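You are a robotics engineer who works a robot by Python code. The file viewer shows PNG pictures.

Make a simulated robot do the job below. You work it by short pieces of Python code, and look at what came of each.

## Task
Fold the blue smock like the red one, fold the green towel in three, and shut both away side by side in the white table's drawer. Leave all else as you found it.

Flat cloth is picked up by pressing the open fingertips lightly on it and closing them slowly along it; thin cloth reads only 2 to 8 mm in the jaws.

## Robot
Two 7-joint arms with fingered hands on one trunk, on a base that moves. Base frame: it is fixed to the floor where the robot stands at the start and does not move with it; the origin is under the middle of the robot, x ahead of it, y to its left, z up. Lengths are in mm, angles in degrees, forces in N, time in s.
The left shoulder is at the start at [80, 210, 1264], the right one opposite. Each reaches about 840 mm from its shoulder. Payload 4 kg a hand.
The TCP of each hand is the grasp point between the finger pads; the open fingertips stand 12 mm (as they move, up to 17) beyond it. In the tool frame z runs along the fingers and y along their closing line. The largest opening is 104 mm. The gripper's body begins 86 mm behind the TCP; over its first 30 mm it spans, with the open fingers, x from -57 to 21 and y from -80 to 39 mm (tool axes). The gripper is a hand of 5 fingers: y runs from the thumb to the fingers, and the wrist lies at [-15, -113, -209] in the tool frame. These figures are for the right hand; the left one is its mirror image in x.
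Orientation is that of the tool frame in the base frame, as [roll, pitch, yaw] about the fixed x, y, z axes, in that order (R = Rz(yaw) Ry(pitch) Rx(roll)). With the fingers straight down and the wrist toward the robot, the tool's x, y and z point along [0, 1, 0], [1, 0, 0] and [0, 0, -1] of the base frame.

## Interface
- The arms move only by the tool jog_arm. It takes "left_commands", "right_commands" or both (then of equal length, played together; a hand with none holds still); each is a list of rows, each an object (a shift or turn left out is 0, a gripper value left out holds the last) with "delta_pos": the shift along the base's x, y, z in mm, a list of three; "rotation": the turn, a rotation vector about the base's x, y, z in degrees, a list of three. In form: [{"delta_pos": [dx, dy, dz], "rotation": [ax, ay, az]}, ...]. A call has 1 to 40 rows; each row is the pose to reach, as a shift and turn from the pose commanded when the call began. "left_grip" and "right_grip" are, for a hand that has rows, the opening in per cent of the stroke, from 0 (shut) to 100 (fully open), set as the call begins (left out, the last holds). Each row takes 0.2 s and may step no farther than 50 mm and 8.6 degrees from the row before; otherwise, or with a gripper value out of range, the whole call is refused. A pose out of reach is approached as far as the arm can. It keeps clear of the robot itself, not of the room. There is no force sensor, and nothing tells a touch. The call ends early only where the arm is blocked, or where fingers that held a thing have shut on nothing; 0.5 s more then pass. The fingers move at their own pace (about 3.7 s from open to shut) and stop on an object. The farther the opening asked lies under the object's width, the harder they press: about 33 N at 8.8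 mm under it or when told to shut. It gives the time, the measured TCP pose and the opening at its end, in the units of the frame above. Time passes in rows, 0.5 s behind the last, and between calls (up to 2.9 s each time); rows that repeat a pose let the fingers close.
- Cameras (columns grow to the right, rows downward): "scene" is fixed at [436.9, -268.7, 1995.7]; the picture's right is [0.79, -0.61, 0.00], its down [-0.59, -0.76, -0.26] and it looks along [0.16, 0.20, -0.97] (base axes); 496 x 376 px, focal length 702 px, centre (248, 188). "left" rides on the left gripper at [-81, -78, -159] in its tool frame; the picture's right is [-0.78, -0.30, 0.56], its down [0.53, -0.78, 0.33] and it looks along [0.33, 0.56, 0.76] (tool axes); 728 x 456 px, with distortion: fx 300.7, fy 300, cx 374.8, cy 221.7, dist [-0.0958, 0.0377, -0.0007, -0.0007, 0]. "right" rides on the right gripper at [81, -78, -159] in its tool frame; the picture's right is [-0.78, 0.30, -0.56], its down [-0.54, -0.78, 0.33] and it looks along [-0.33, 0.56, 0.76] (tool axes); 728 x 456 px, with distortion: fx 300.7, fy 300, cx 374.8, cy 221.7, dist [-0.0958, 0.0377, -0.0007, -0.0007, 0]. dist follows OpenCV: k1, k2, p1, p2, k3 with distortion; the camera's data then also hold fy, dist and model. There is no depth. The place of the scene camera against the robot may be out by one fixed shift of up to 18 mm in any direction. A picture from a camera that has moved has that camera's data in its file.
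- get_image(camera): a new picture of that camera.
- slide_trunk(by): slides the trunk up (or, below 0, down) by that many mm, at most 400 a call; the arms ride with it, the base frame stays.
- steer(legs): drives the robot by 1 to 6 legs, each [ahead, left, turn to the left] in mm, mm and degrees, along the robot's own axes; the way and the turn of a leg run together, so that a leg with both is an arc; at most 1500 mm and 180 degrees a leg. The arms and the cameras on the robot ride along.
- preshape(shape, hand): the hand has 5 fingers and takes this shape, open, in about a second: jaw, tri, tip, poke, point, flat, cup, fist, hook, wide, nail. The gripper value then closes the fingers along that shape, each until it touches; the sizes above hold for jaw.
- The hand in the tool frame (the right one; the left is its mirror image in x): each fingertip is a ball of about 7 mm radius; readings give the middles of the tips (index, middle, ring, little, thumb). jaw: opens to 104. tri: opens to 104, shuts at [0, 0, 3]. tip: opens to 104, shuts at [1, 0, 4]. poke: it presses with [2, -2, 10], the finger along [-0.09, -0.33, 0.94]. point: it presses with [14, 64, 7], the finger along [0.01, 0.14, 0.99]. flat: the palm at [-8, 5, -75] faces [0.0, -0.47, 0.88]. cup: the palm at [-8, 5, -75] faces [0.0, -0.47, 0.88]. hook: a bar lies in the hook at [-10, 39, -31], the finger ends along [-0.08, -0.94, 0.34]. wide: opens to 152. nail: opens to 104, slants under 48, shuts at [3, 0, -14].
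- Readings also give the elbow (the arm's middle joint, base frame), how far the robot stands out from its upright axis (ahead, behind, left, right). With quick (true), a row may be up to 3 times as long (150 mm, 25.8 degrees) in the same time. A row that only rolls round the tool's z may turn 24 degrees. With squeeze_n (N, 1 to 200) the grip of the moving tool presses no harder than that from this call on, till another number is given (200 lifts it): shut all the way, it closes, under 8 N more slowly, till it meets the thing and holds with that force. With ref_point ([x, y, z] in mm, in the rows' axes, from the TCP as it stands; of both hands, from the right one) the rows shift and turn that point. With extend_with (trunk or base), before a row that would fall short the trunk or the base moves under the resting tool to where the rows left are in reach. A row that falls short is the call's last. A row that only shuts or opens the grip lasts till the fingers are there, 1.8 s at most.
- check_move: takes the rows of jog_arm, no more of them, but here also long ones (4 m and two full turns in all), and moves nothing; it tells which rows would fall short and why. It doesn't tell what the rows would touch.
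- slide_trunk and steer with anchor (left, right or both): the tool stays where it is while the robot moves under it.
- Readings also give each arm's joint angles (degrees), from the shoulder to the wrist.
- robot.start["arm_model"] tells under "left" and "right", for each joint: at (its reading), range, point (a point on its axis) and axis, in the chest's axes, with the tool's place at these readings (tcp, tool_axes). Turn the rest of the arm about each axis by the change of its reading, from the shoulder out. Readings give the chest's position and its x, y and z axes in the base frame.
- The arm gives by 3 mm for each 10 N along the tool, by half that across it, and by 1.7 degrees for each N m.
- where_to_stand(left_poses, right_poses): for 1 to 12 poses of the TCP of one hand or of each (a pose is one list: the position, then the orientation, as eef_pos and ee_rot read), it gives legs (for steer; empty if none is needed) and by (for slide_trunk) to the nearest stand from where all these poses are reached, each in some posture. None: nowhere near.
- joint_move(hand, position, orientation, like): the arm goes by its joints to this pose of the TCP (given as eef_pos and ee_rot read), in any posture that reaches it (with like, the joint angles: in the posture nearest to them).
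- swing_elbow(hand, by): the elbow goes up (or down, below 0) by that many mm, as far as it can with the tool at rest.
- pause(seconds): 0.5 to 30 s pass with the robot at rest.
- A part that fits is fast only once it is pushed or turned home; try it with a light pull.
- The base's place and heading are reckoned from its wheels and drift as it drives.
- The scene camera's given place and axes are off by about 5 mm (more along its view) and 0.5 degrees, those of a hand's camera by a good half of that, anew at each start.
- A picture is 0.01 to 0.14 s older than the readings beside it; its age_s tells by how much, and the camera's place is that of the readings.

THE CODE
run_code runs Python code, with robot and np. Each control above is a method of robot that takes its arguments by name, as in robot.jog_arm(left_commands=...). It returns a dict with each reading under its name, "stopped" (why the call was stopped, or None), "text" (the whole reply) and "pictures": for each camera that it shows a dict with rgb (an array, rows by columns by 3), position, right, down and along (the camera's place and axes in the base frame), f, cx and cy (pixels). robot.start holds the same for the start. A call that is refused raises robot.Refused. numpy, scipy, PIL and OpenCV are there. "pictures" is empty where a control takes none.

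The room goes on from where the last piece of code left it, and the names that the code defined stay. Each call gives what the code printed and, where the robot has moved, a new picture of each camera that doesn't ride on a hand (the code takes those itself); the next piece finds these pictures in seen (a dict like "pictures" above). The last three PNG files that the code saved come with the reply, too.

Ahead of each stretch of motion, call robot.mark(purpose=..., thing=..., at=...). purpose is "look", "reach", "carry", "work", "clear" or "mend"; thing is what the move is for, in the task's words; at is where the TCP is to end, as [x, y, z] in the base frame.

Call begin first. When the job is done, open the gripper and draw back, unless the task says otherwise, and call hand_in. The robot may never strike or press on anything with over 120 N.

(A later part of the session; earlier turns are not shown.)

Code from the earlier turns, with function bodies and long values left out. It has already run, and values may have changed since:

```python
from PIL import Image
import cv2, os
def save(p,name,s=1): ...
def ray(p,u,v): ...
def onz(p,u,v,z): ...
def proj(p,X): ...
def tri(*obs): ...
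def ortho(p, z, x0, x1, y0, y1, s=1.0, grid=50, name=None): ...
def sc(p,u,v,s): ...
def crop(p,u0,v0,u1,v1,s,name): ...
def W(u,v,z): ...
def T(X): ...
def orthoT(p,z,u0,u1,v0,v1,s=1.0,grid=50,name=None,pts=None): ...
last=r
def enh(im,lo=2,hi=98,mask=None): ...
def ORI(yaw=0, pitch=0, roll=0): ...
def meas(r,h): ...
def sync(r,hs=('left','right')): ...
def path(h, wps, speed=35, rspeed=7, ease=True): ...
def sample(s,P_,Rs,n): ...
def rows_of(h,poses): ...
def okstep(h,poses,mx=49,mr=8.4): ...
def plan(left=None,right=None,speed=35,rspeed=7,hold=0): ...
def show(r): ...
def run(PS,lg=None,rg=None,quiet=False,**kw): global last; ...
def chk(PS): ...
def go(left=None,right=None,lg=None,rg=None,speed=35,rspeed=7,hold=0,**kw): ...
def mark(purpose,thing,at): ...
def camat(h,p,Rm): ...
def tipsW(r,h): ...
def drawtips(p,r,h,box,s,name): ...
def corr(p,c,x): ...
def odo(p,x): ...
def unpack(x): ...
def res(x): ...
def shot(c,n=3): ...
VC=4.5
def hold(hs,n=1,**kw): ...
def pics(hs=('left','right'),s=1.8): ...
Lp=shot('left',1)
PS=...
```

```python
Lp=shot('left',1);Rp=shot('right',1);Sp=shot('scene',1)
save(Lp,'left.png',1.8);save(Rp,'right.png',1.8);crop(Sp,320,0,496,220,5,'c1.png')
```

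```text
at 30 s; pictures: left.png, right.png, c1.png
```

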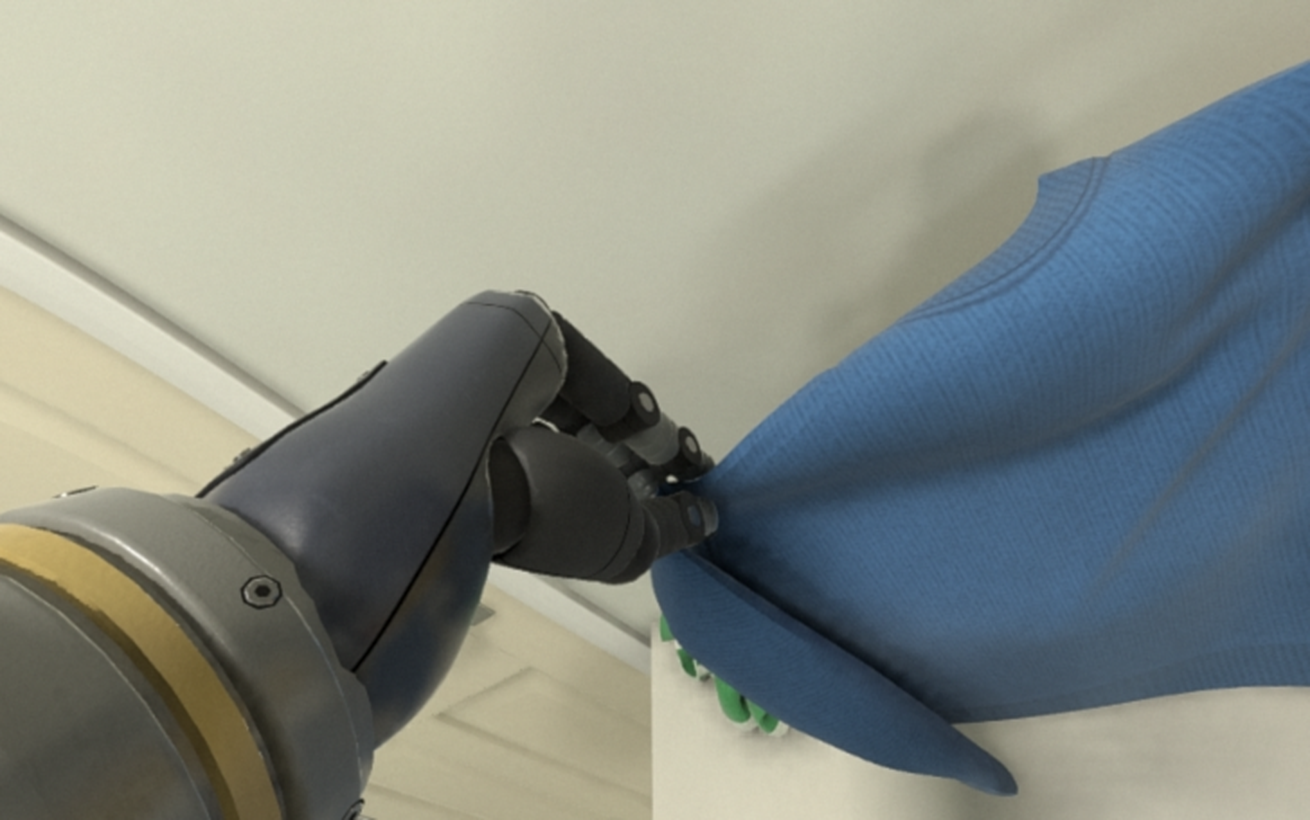

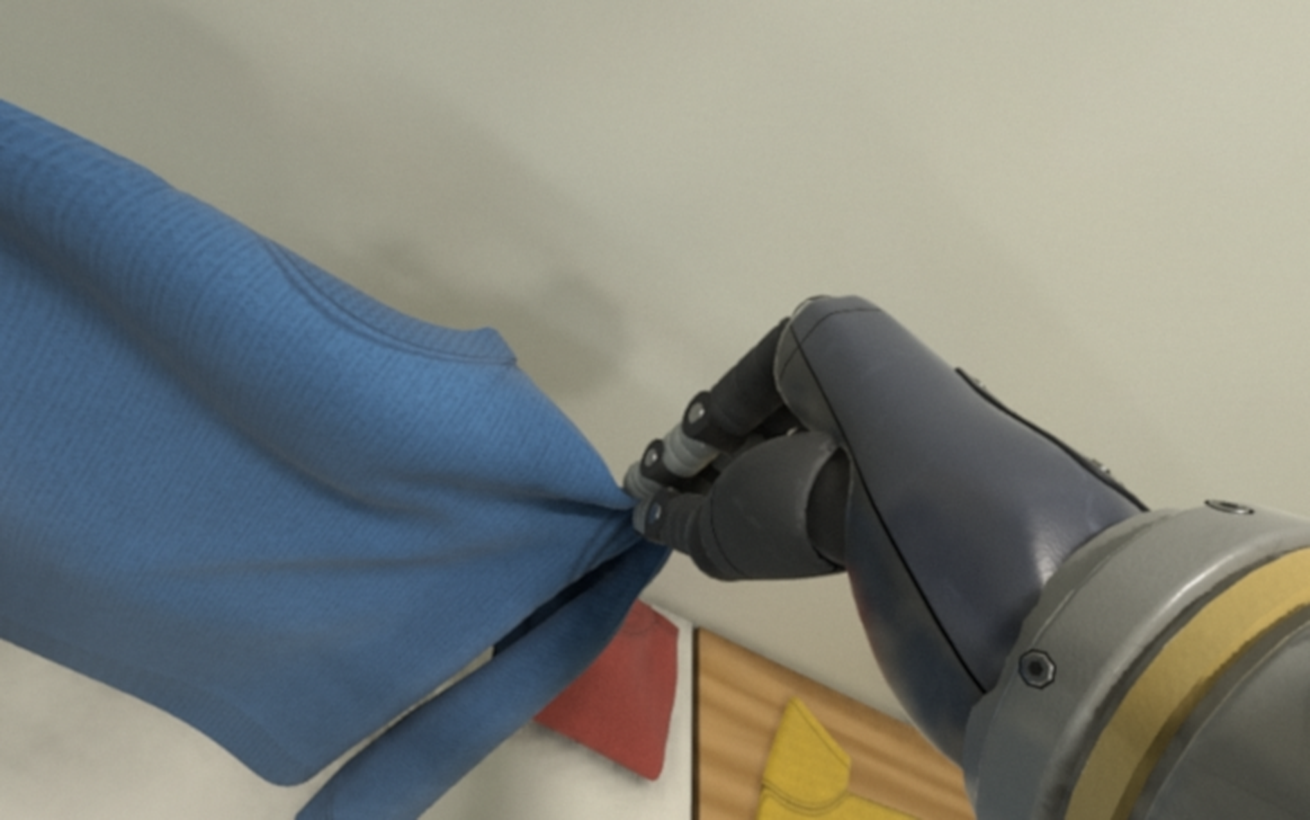

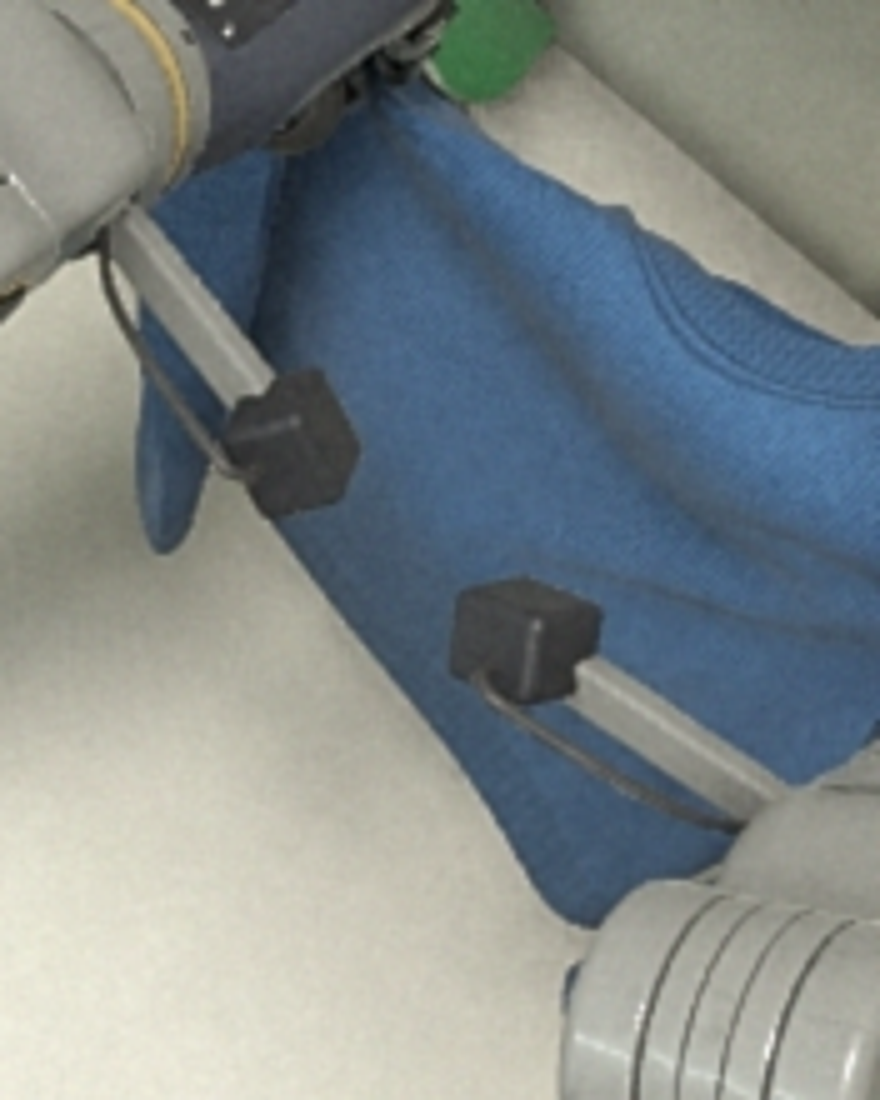

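```python
X,e=tri(sc(Lp,1012,793,1.8),(Sp,320+165/5,552/5));print(T(X),e)
X,e=tri(sc(Rp,285,785,1.8),(Sp,320+580/5,925/5));print(T(X),e)
mark('work','blue smock',(410,VC+118,1140))
PS=plan(left=[((410,VC+120,1140),ORI(-45,15))],right=[((410,VC-123,1146),ORI(45,15))],speed=25,rspeed=5.5)
chk(PS);run(PS)
print(last['left_fingertips'],last['right_fingertips'])
Lp=shot('left',1);Rp=shot('right',1);Sp=shot('scene',1)
save(Lp,'left.png',1.8);save(Rp,'right.png',1.8);crop(Sp,300,0,496,220,5,'c1.png')
```

```text
[318.7 111.8 831.9] [1.3, 1.3]
[327.9 -82.  814. ] [3.0, 3.0]
9 rows: every row is in reach
left fingertips at the last pose, as now bent (base frame): [[937.0, -16.0, 1137.0], [949.0, -1.0, 1138.0], [955.0, 15.0, 1141.0], [963.0, 28.0, 1153.0], [931.0, -2.0, 1134.0]]
right fingertips at the last pose, as now bent (base frame): [[960.0, -240.0, 1144.0], [975.0, -251.0, 1143.0], [985.0, -265.0, 1146.0], [996.0, -276.0, 1159.0], [961.0, -253.0, 1141.0]]
t 32.6 stopped None
 left [ 408.2  125.2 1141.8] err [-1.8  0.7  1.8] rerr 0.2 w 0.0 q [  4  71   0  48  38 -82 -42] elb [  49.  233. 1150.]
 right [ 409.3 -117.6 1147.2] err [-0.7  0.9  1.2] rerr 0.3 w 0.0 q [ 20  77 -40  49  70 -69 -31] elb [  42. -318. 1183.]  chest [-302.5   -1.1 1264.6]
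[[-7.2, 5.4, 5.3], [10.9, 2.4, 4.3], [27.6, -0.1, 0.2], [44.0, 1.1, -12.2], [-1.8, -9.4, 4.4]] [[8.4, 2.3, 3.8], [-10.8, 3.6, 4.7], [-27.0, 0.3, 1.4], [-42.9, 1.9, -12.1], [-2.2, -6.4, 3.1]]
at 35 s; pictures: scene, left.png, right.png, c1.png
```

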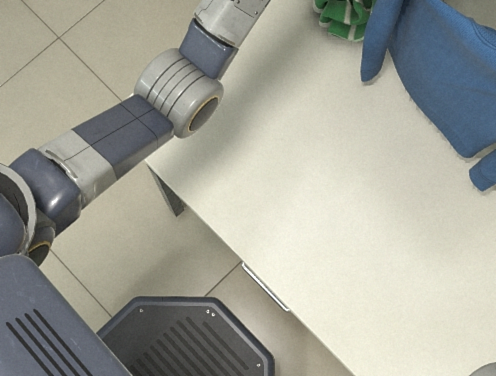

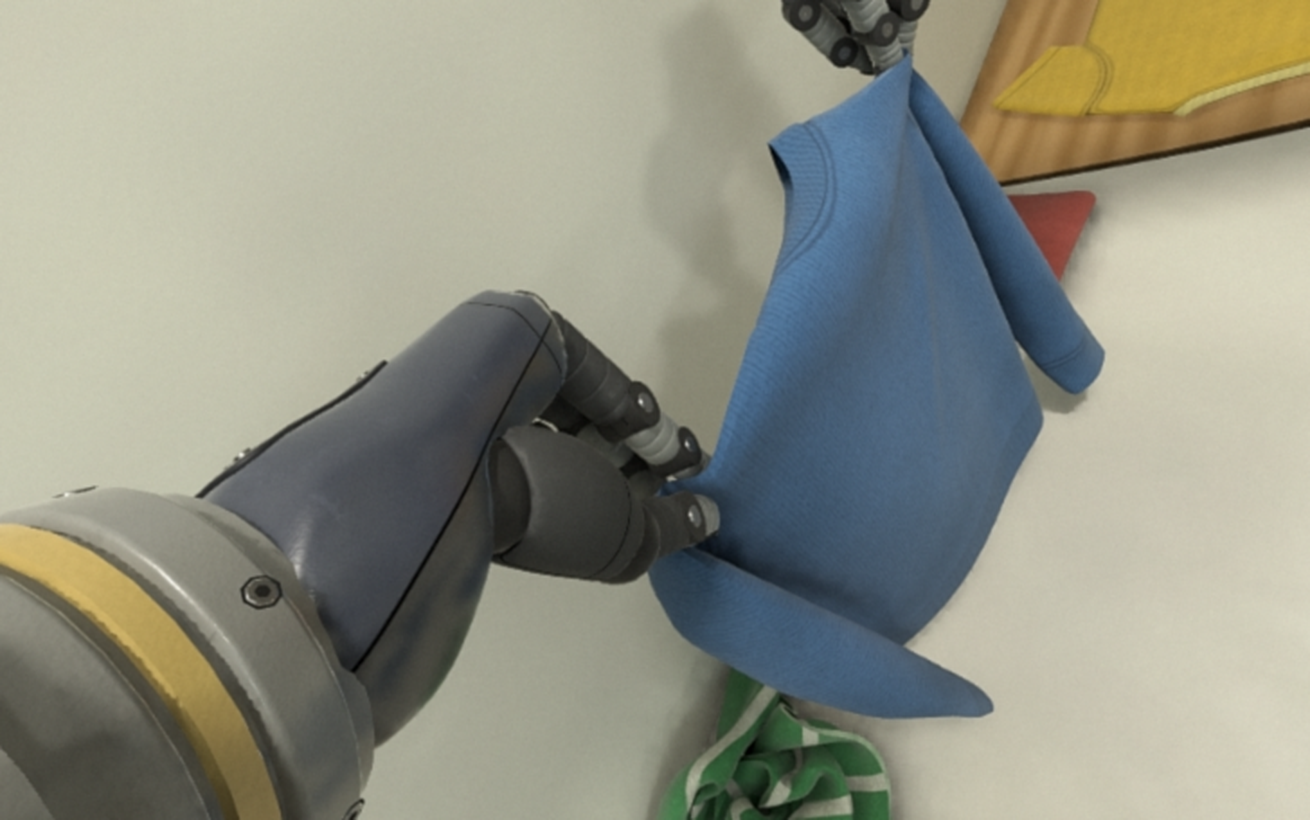

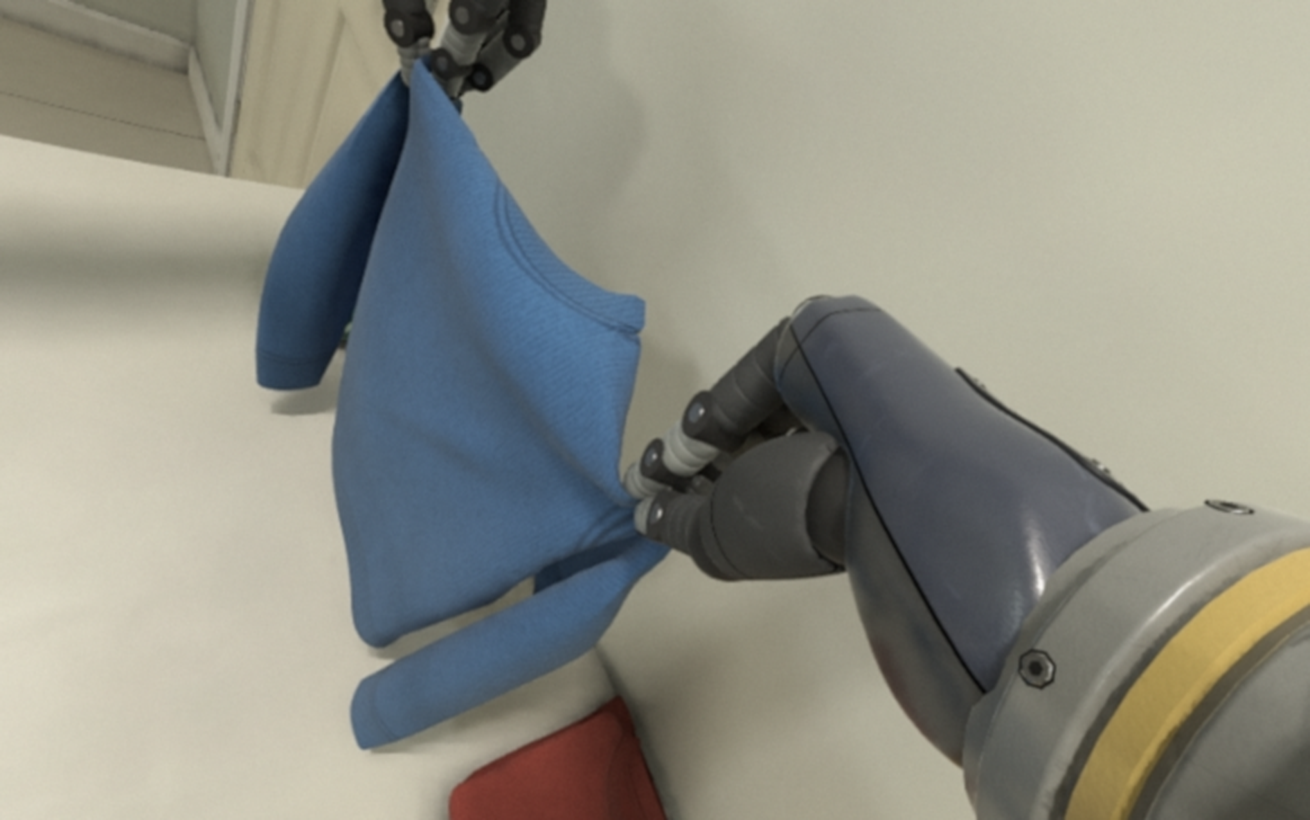

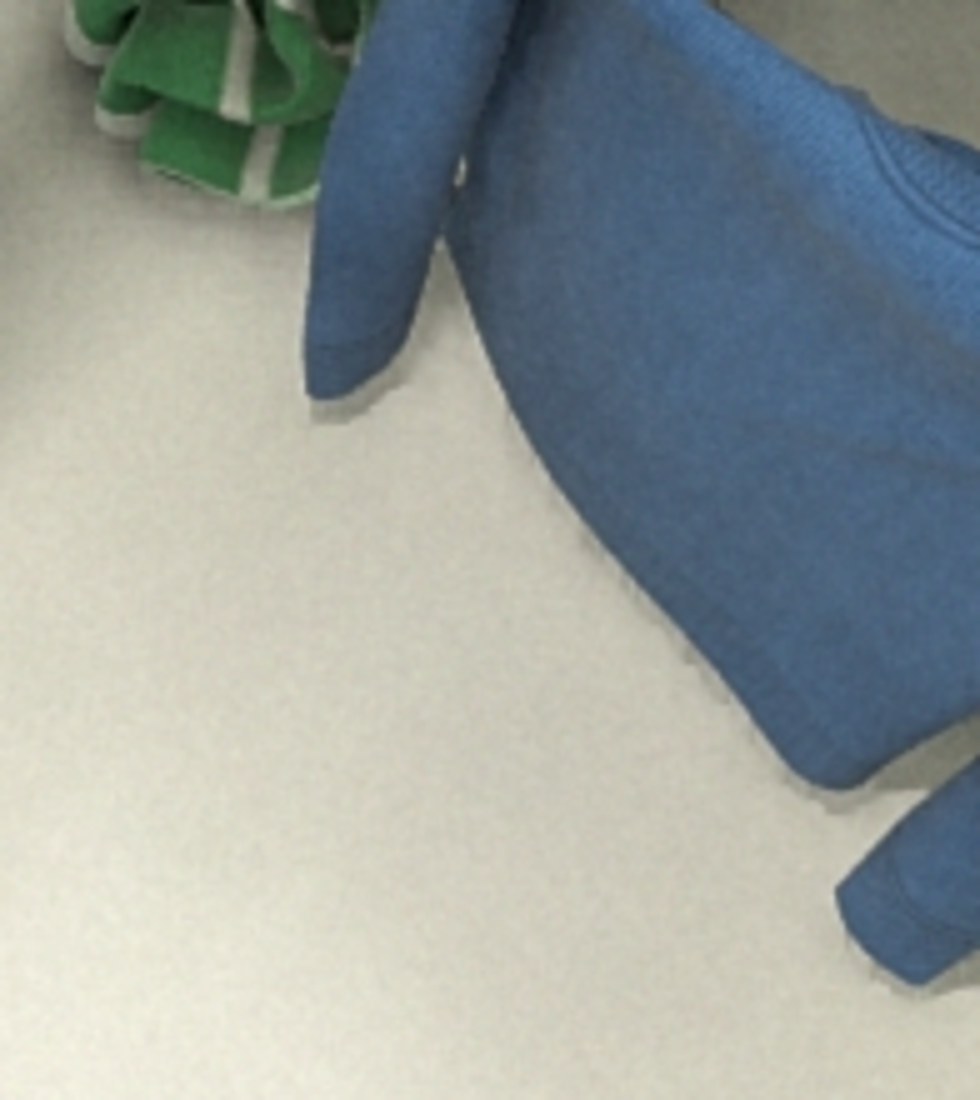

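```python
mark('work','blue smock',(85,VC+120,824))
wl=[((385,VC+120,1108),ORI(-45,15)),((305,VC+120,1022),ORI(-45,15)),((195,VC+120,912),ORI(-42,20)),((120,VC+120,850),ORI(-35,25)),((82,VC+120,826),ORI(-30,25))]
wr=[((383,VC-123,1118),ORI(45,15)),((298,VC-123,1034),ORI(45,15)),((182,VC-123,920),ORI(42,20)),((102,VC-123,852),ORI(35,25)),((62,VC-123,826),ORI(30,25))]
PS=plan(left=wl,right=wr,speed=26)
chk(PS);run(PS)
print(last['left_fingertips'],last['right_fingertips'])
Lp=shot('left',1);Rp=shot('right',1);Sp=shot('scene',1)
save(Lp,'left.png',1.8);save(Rp,'right.png',1.8);orthoT(Sp,805,-50,550,-400,400,1.5,name='o1.png')
```

```text
19 rows: every row is in reach
left fingertips at the last pose, as now bent (base frame): [[615.0, -51.0, 824.0], [620.0, -34.0, 824.0], [623.0, -16.0, 827.0], [625.0, -1.0, 838.0], [605.0, -40.0, 819.0]]
right fingertips at the last pose, as now bent (base frame): [[616.0, -276.0, 824.0], [629.0, -291.0, 824.0], [634.0, -307.0, 826.0], [640.0, -322.0, 839.0], [615.0, -290.0, 822.0]]
t 40.7 stopped None
 left [ 80.3 126.2 827.1] err [-1.7  1.7  1.1] rerr 0.2 w 0.0 q [  8 -26   1 105  59 -41 -72] elb [-374.  189. 1002.]
 right [  60.1 -117.   827. ] err [-1.9  1.5  1. ] rerr 0.4 w 0.0 q [  72  -40  -26  108   49  -69 -101] elb [-301.  -17. 1046.]  chest [-305.8   -0.4 1263.9]
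[[-7.2, 5.4, 5.3], [10.9, 2.4, 4.3], [27.6, -0.1, 0.2], [44.0, 1.1, -12.2], [0.2, -10.8, 3.9]] [[8.4, 2.3, 3.8], [-10.8, 3.6, 4.7], [-27.0, 0.3, 1.4], [-42.9, 1.9, -12.1], [-2.2, -6.4, 3.1]]
at 41 s; pictures: scene, left.png, right.png, o1.png
```

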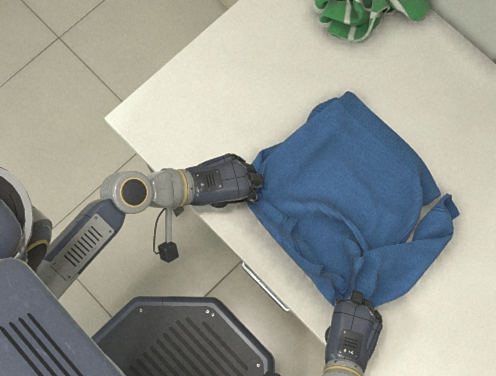

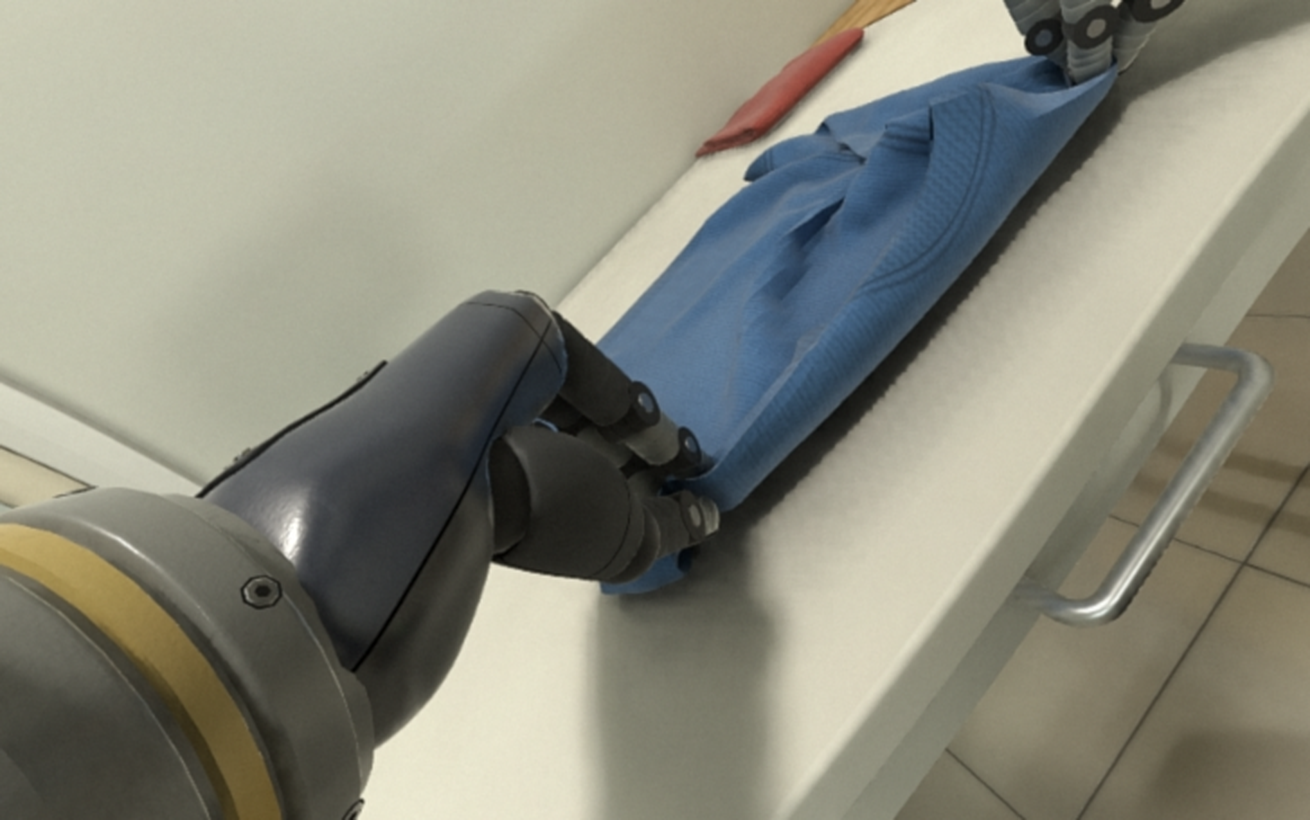

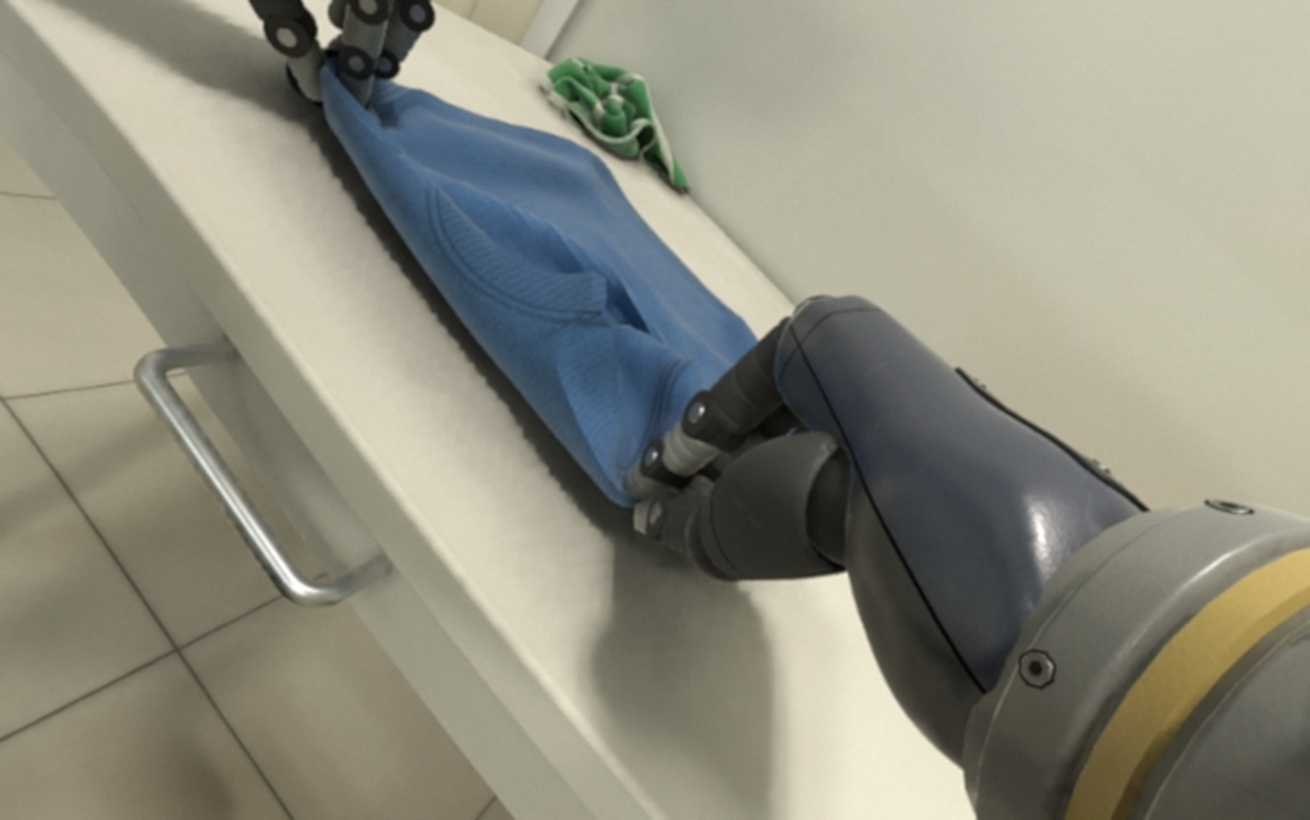

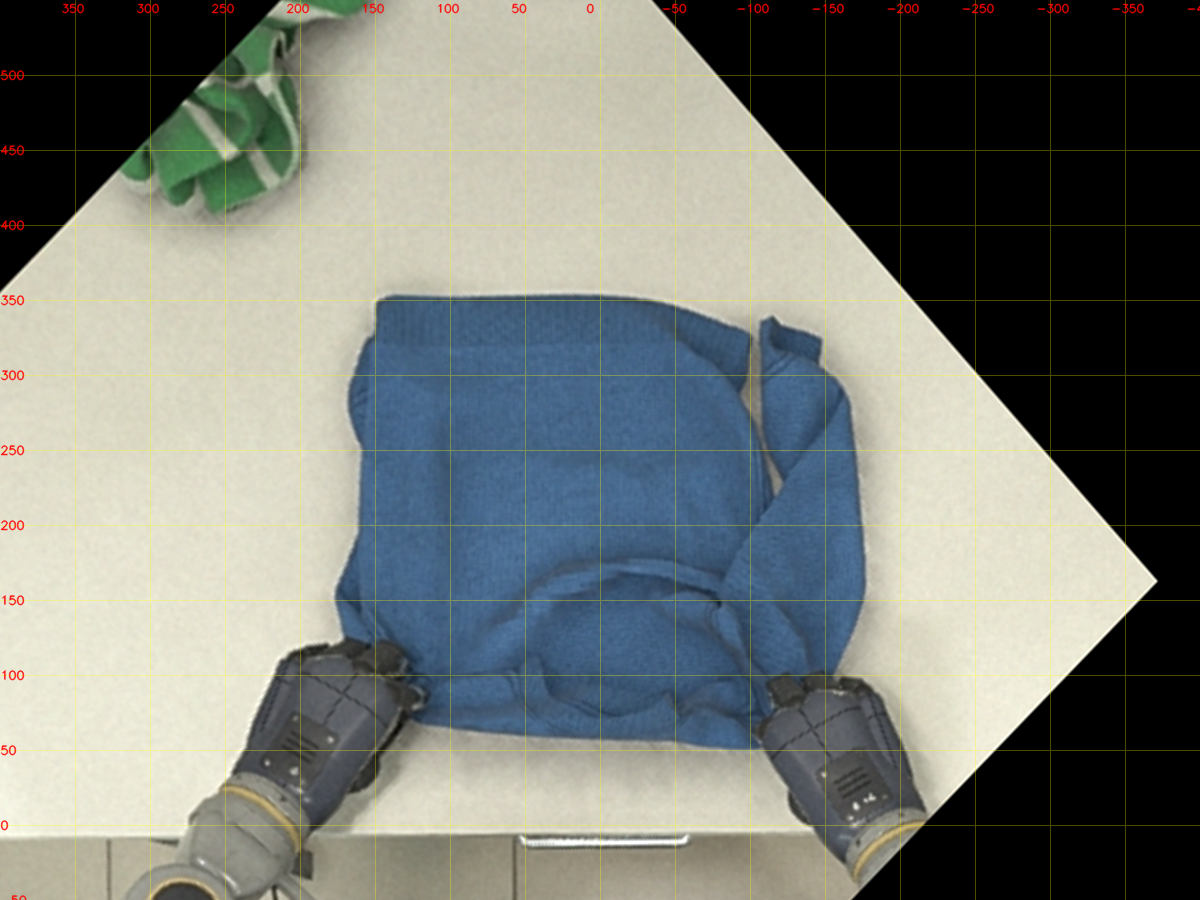

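```python
mark('clear','blue smock',(70,150,900))
hold(['left','right'],1,lg=38,rg=38,quiet=True)
go(left=[((80,VC+128,850),None),((75,VC+150,900),ORI(-20,10))],right=[((60,VC-130,850),None),((65,VC-150,900),ORI(20,10))],speed=22)
def look(hs=('left','right'),box=(-50,450,-300,300),s=2,z=806):
    global Lp,Rp,Sp
    Sp=shot('scene',4)
    Lp=shot('left',1);Rp=shot('right',1)
    if 'left' in hs: save(Lp,'left.png',1.8)
    if 'right' in hs: save(Rp,'right.png',1.8)
    orthoT(Sp,z,*box,s,name='o1.png')
look()
```

```text
t 43.8 stopped None
 left [ 73.9 154.8 900.7] err [-1.1  0.3  0.7] rerr 0.1 w 39.1 q [ 13 -19  -8 125  19 -64 -29] elb [-342.  185.  987.]
 right [  63.9 -144.2  901.2] err [-1.1  1.3  1.2] rerr 0.2 w 39.1 q [ 78 -44 -46 126  13 -72 -68] elb [-287.   -2. 1056.]  chest [-305.6   -0.2 1263.8]
at 44 s; pictures: scene, left.png, right.png, o1.png
```

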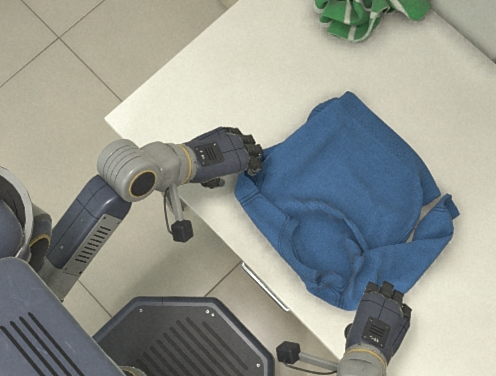

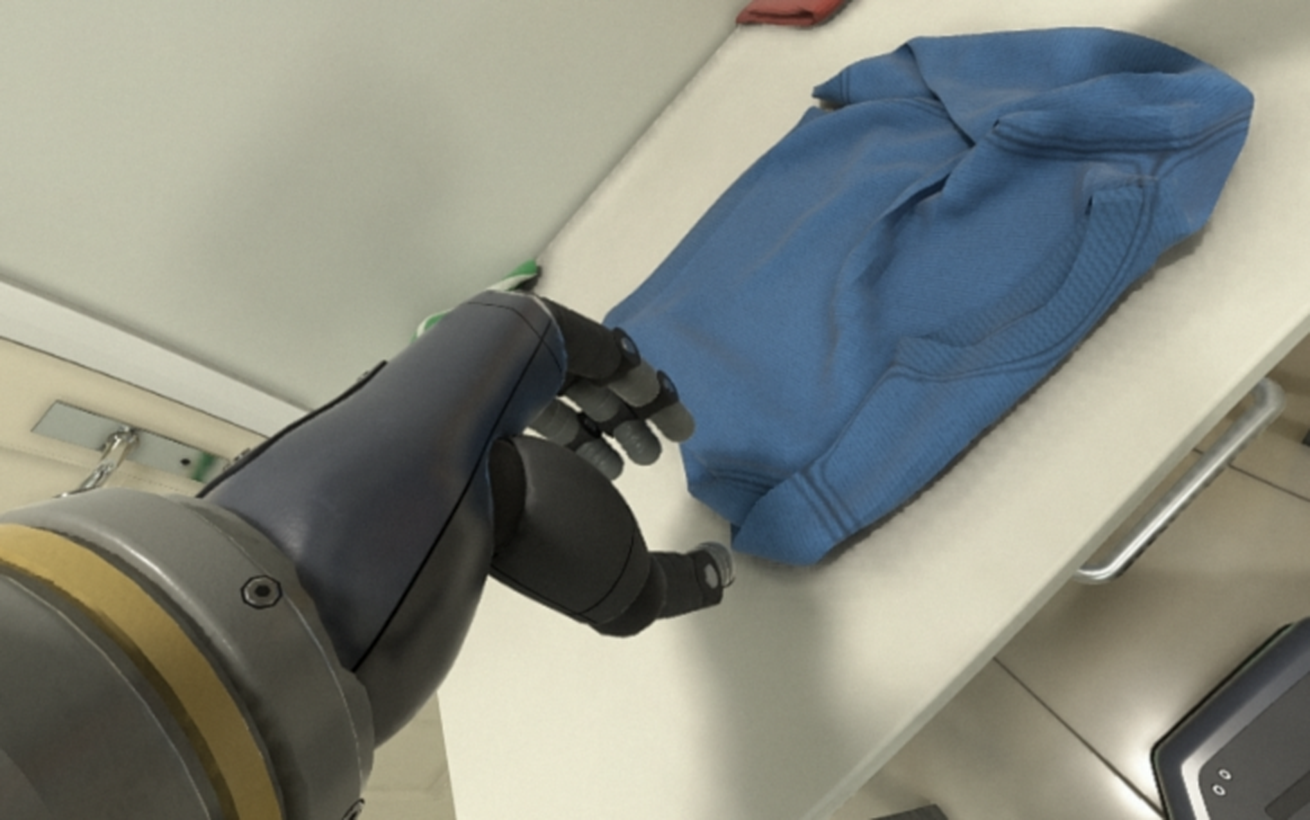

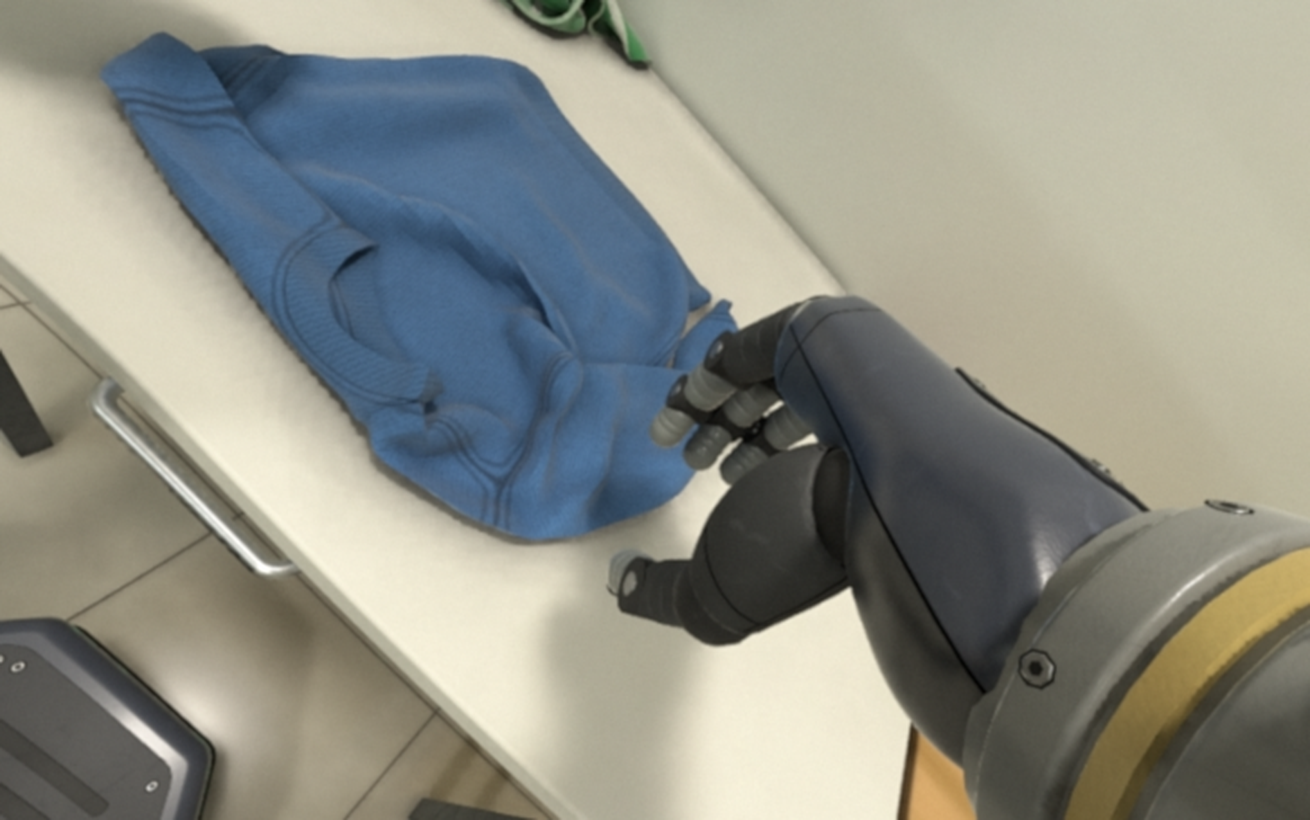

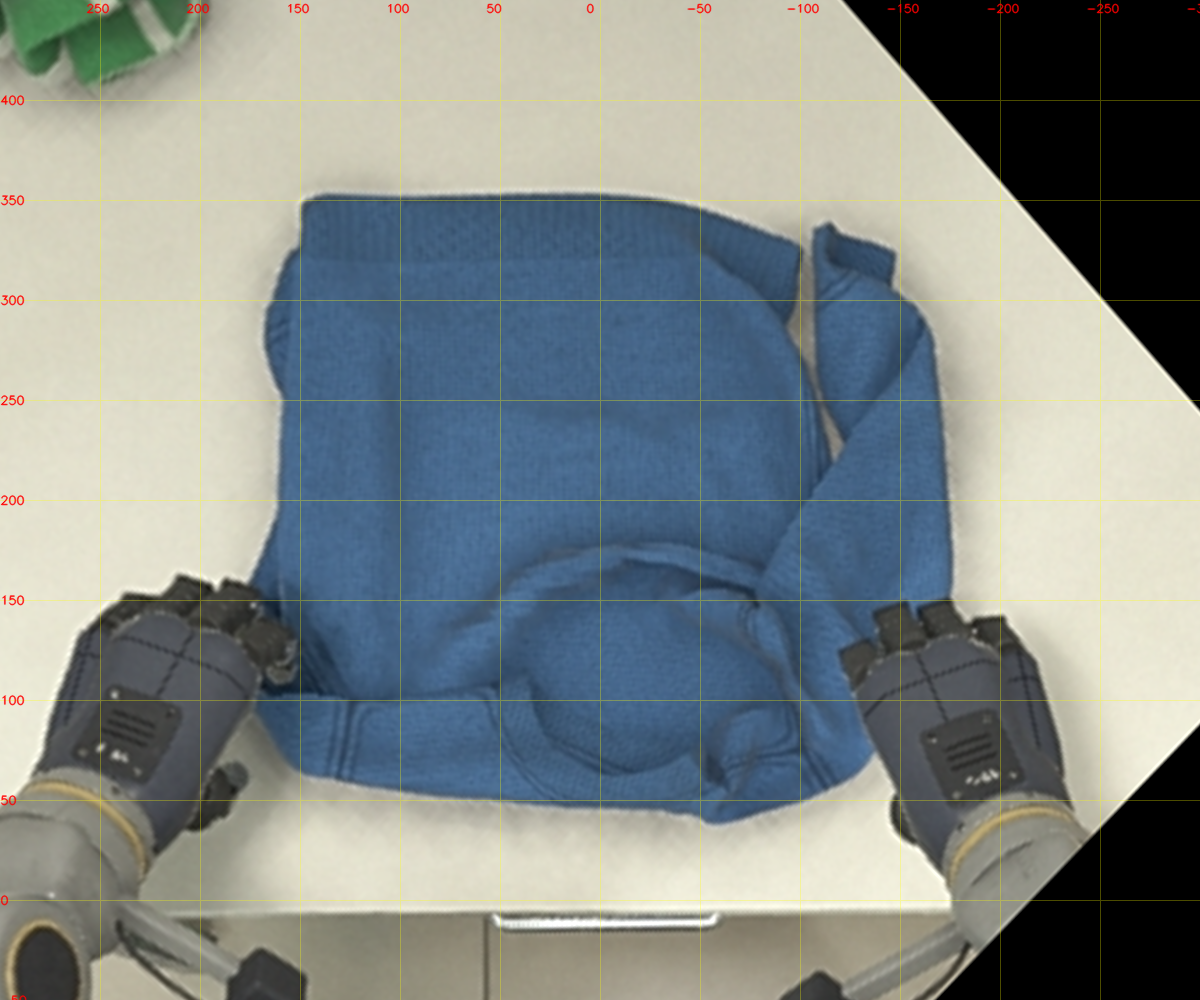

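```python
from scipy.ndimage import gaussian_filter as gf
import matplotlib
matplotlib.use('Agg')
import matplotlib.pyplot as plt
def sweep(cams,box,zs,s=1.0,sig=5,hp=4,name=None,show=0,vr=None):
    sc_=[]
    for z in zs:
        G=[];V=[]
        for p in cams:
            im=orthoT(p,z,*box,s,grid=0).astype(np.float32)
            g=np.log(im.sum(2)+20);V.append(gf((im.sum(2)==0).astype(np.float32),hp*s)<0.01)
            g=gf(g,0.8*s)-gf(g,hp*s);G.append(g)
        c=0;w=0
        for i in range(len(G)):
            for j in range(i):
                v=V[i]&V[j]
                c=c+v*gf(G[i]*G[j],sig*s)/np.sqrt(gf(G[i]**2,sig*s)*gf(G[j]**2,sig*s)+1e-9);w=w+v
        sc_.append(c/np.maximum(w,1))
    A=np.array(sc_);Z=np.array(zs)[A.argmax(0)];C=A.max(0)
    if name:
        fig,ax=plt.subplots(1,2,figsize=(16,8.0*(box[1]-box[0])/(box[3]-box[2])+0.6))
        ext=[box[3],box[2],box[0],box[1]]
        ax[0].imshow(orthoT(cams[show],np.median(Z[C>0.5]),*box,2,grid=0),extent=ext)
        m=ax[1].imshow(np.where(C>0.35,Z,np.nan),extent=ext,cmap='turbo',vmin=(vr or zs)[0],vmax=(vr or zs)[-1]);plt.colorbar(m,fraction=0.03)
        for a in ax:a.grid(alpha=.3)
        plt.tight_layout();plt.savefig(name,dpi=95);plt.close()
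    return Z,C
Lp=shot('left',8);Rp=shot('right',8);Sp=shot('scene',12)
Z,C=sweep([Lp,Rp],(20,240,-180,190),np.arange(798,840,1.),name='h.png')
orthoT(Lp,812,20,240,-180,190,3.5,name='o2.png');orthoT(Rp,812,20,240,-180,190,3.5,name='o3.png')
```

```text
Traceback (most recent call last):
  File "code26", line 3, in <module>
    import matplotlib
ModuleNotFoundError: No module named 'matplotlib'
at 44 s; pictures: none, as the robot has not moved
```

```python
def addgrid(im,box,s,grid=50):
    x0,x1,y0,y1=box;ov=im.copy()
    for x in np.arange(np.ceil(x0/grid)*grid,x1,grid):
        r=int(round((x1-x)*s));cv2.line(ov,(0,r),(im.shape[1],r),(255,255,255),1)
    for y in np.arange(np.ceil(y0/grid)*grid,y1,grid):
        c=int(round((y1-y)*s));cv2.line(ov,(c,0),(c,im.shape[0]),(255,255,255),1)
    im=cv2.addWeighted(ov,0.3,im,0.7,0)
    for x in np.arange(np.ceil(x0/grid)*grid,x1,grid): cv2.putText(im,str(int(x)),(0,int((x1-x)*s)+4),0,0.4,(255,255,255),1,cv2.LINE_AA)
    for y in np.arange(np.ceil(y0/grid)*grid,y1,grid): cv2.putText(im,str(int(y)),(int((y1-y)*s)-14,12),0,0.4,(255,255,255),1,cv2.LINE_AA)
    return im
def sweep(cams,box,zs,s=1.0,sig=5,hp=4,name=None,up=3,thr=0.35):
    sc_=[]
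    for z in zs:
        G=[];V=[]
        for p in cams:
            im=orthoT(p,z,*box,s,grid=0).astype(np.float32)
            g=np.log(im.sum(2)+20);V.append(gf((im.sum(2)==0).astype(np.float32),hp*s)<0.01)
            g=gf(g,0.8*s)-gf(g,hp*s);G.append(g)
        c=0;w=0
        for i in range(len(G)):
            for j in range(i):
                v=V[i]&V[j]
                c=c+v*gf(G[i]*G[j],sig*s)/np.sqrt(gf(G[i]**2,sig*s)*gf(G[j]**2,sig*s)+1e-9);w=w+v
        sc_.append(c/np.maximum(w,1))
    A=np.array(sc_);Z=np.array(zs)[A.argmax(0)];C=A.max(0)
    if name:
        col=cv2.applyColorMap(((Z-zs[0])/(zs[-1]-zs[0])*255).astype(np.uint8),cv2.COLORMAP_TURBO)[...,::-1].copy();col[C<thr]=0
        col=addgrid(cv2.resize(col,None,fx=up,fy=up,interpolation=cv2.INTER_NEAREST),box,s*up)
        for i in range(8,Z.shape[0],16):
            for j in range(8,Z.shape[1],16):
                if C[i,j]>thr: cv2.putText(col,'%d'%(Z[i,j]-800),(j*up-6,i*up+4),0,0.42,(0,0,0),1,cv2.LINE_AA)
        Image.fromarray(col).save(name)
    return Z,C
Lp=shot('left',8);Rp=shot('right',8);Sp=shot('scene',12)
Z,C=sweep([Lp,Rp,Sp],(20,240,-180,190),np.arange(798,840,1.),name='h.png')
orthoT(Lp,812,20,240,-180,190,3.5,name='o2.png');orthoT(Rp,812,20,240,-180,190,3.5,name='o3.png')
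```

```text
at 44 s; pictures: h.png, o2.png, o3.png
```

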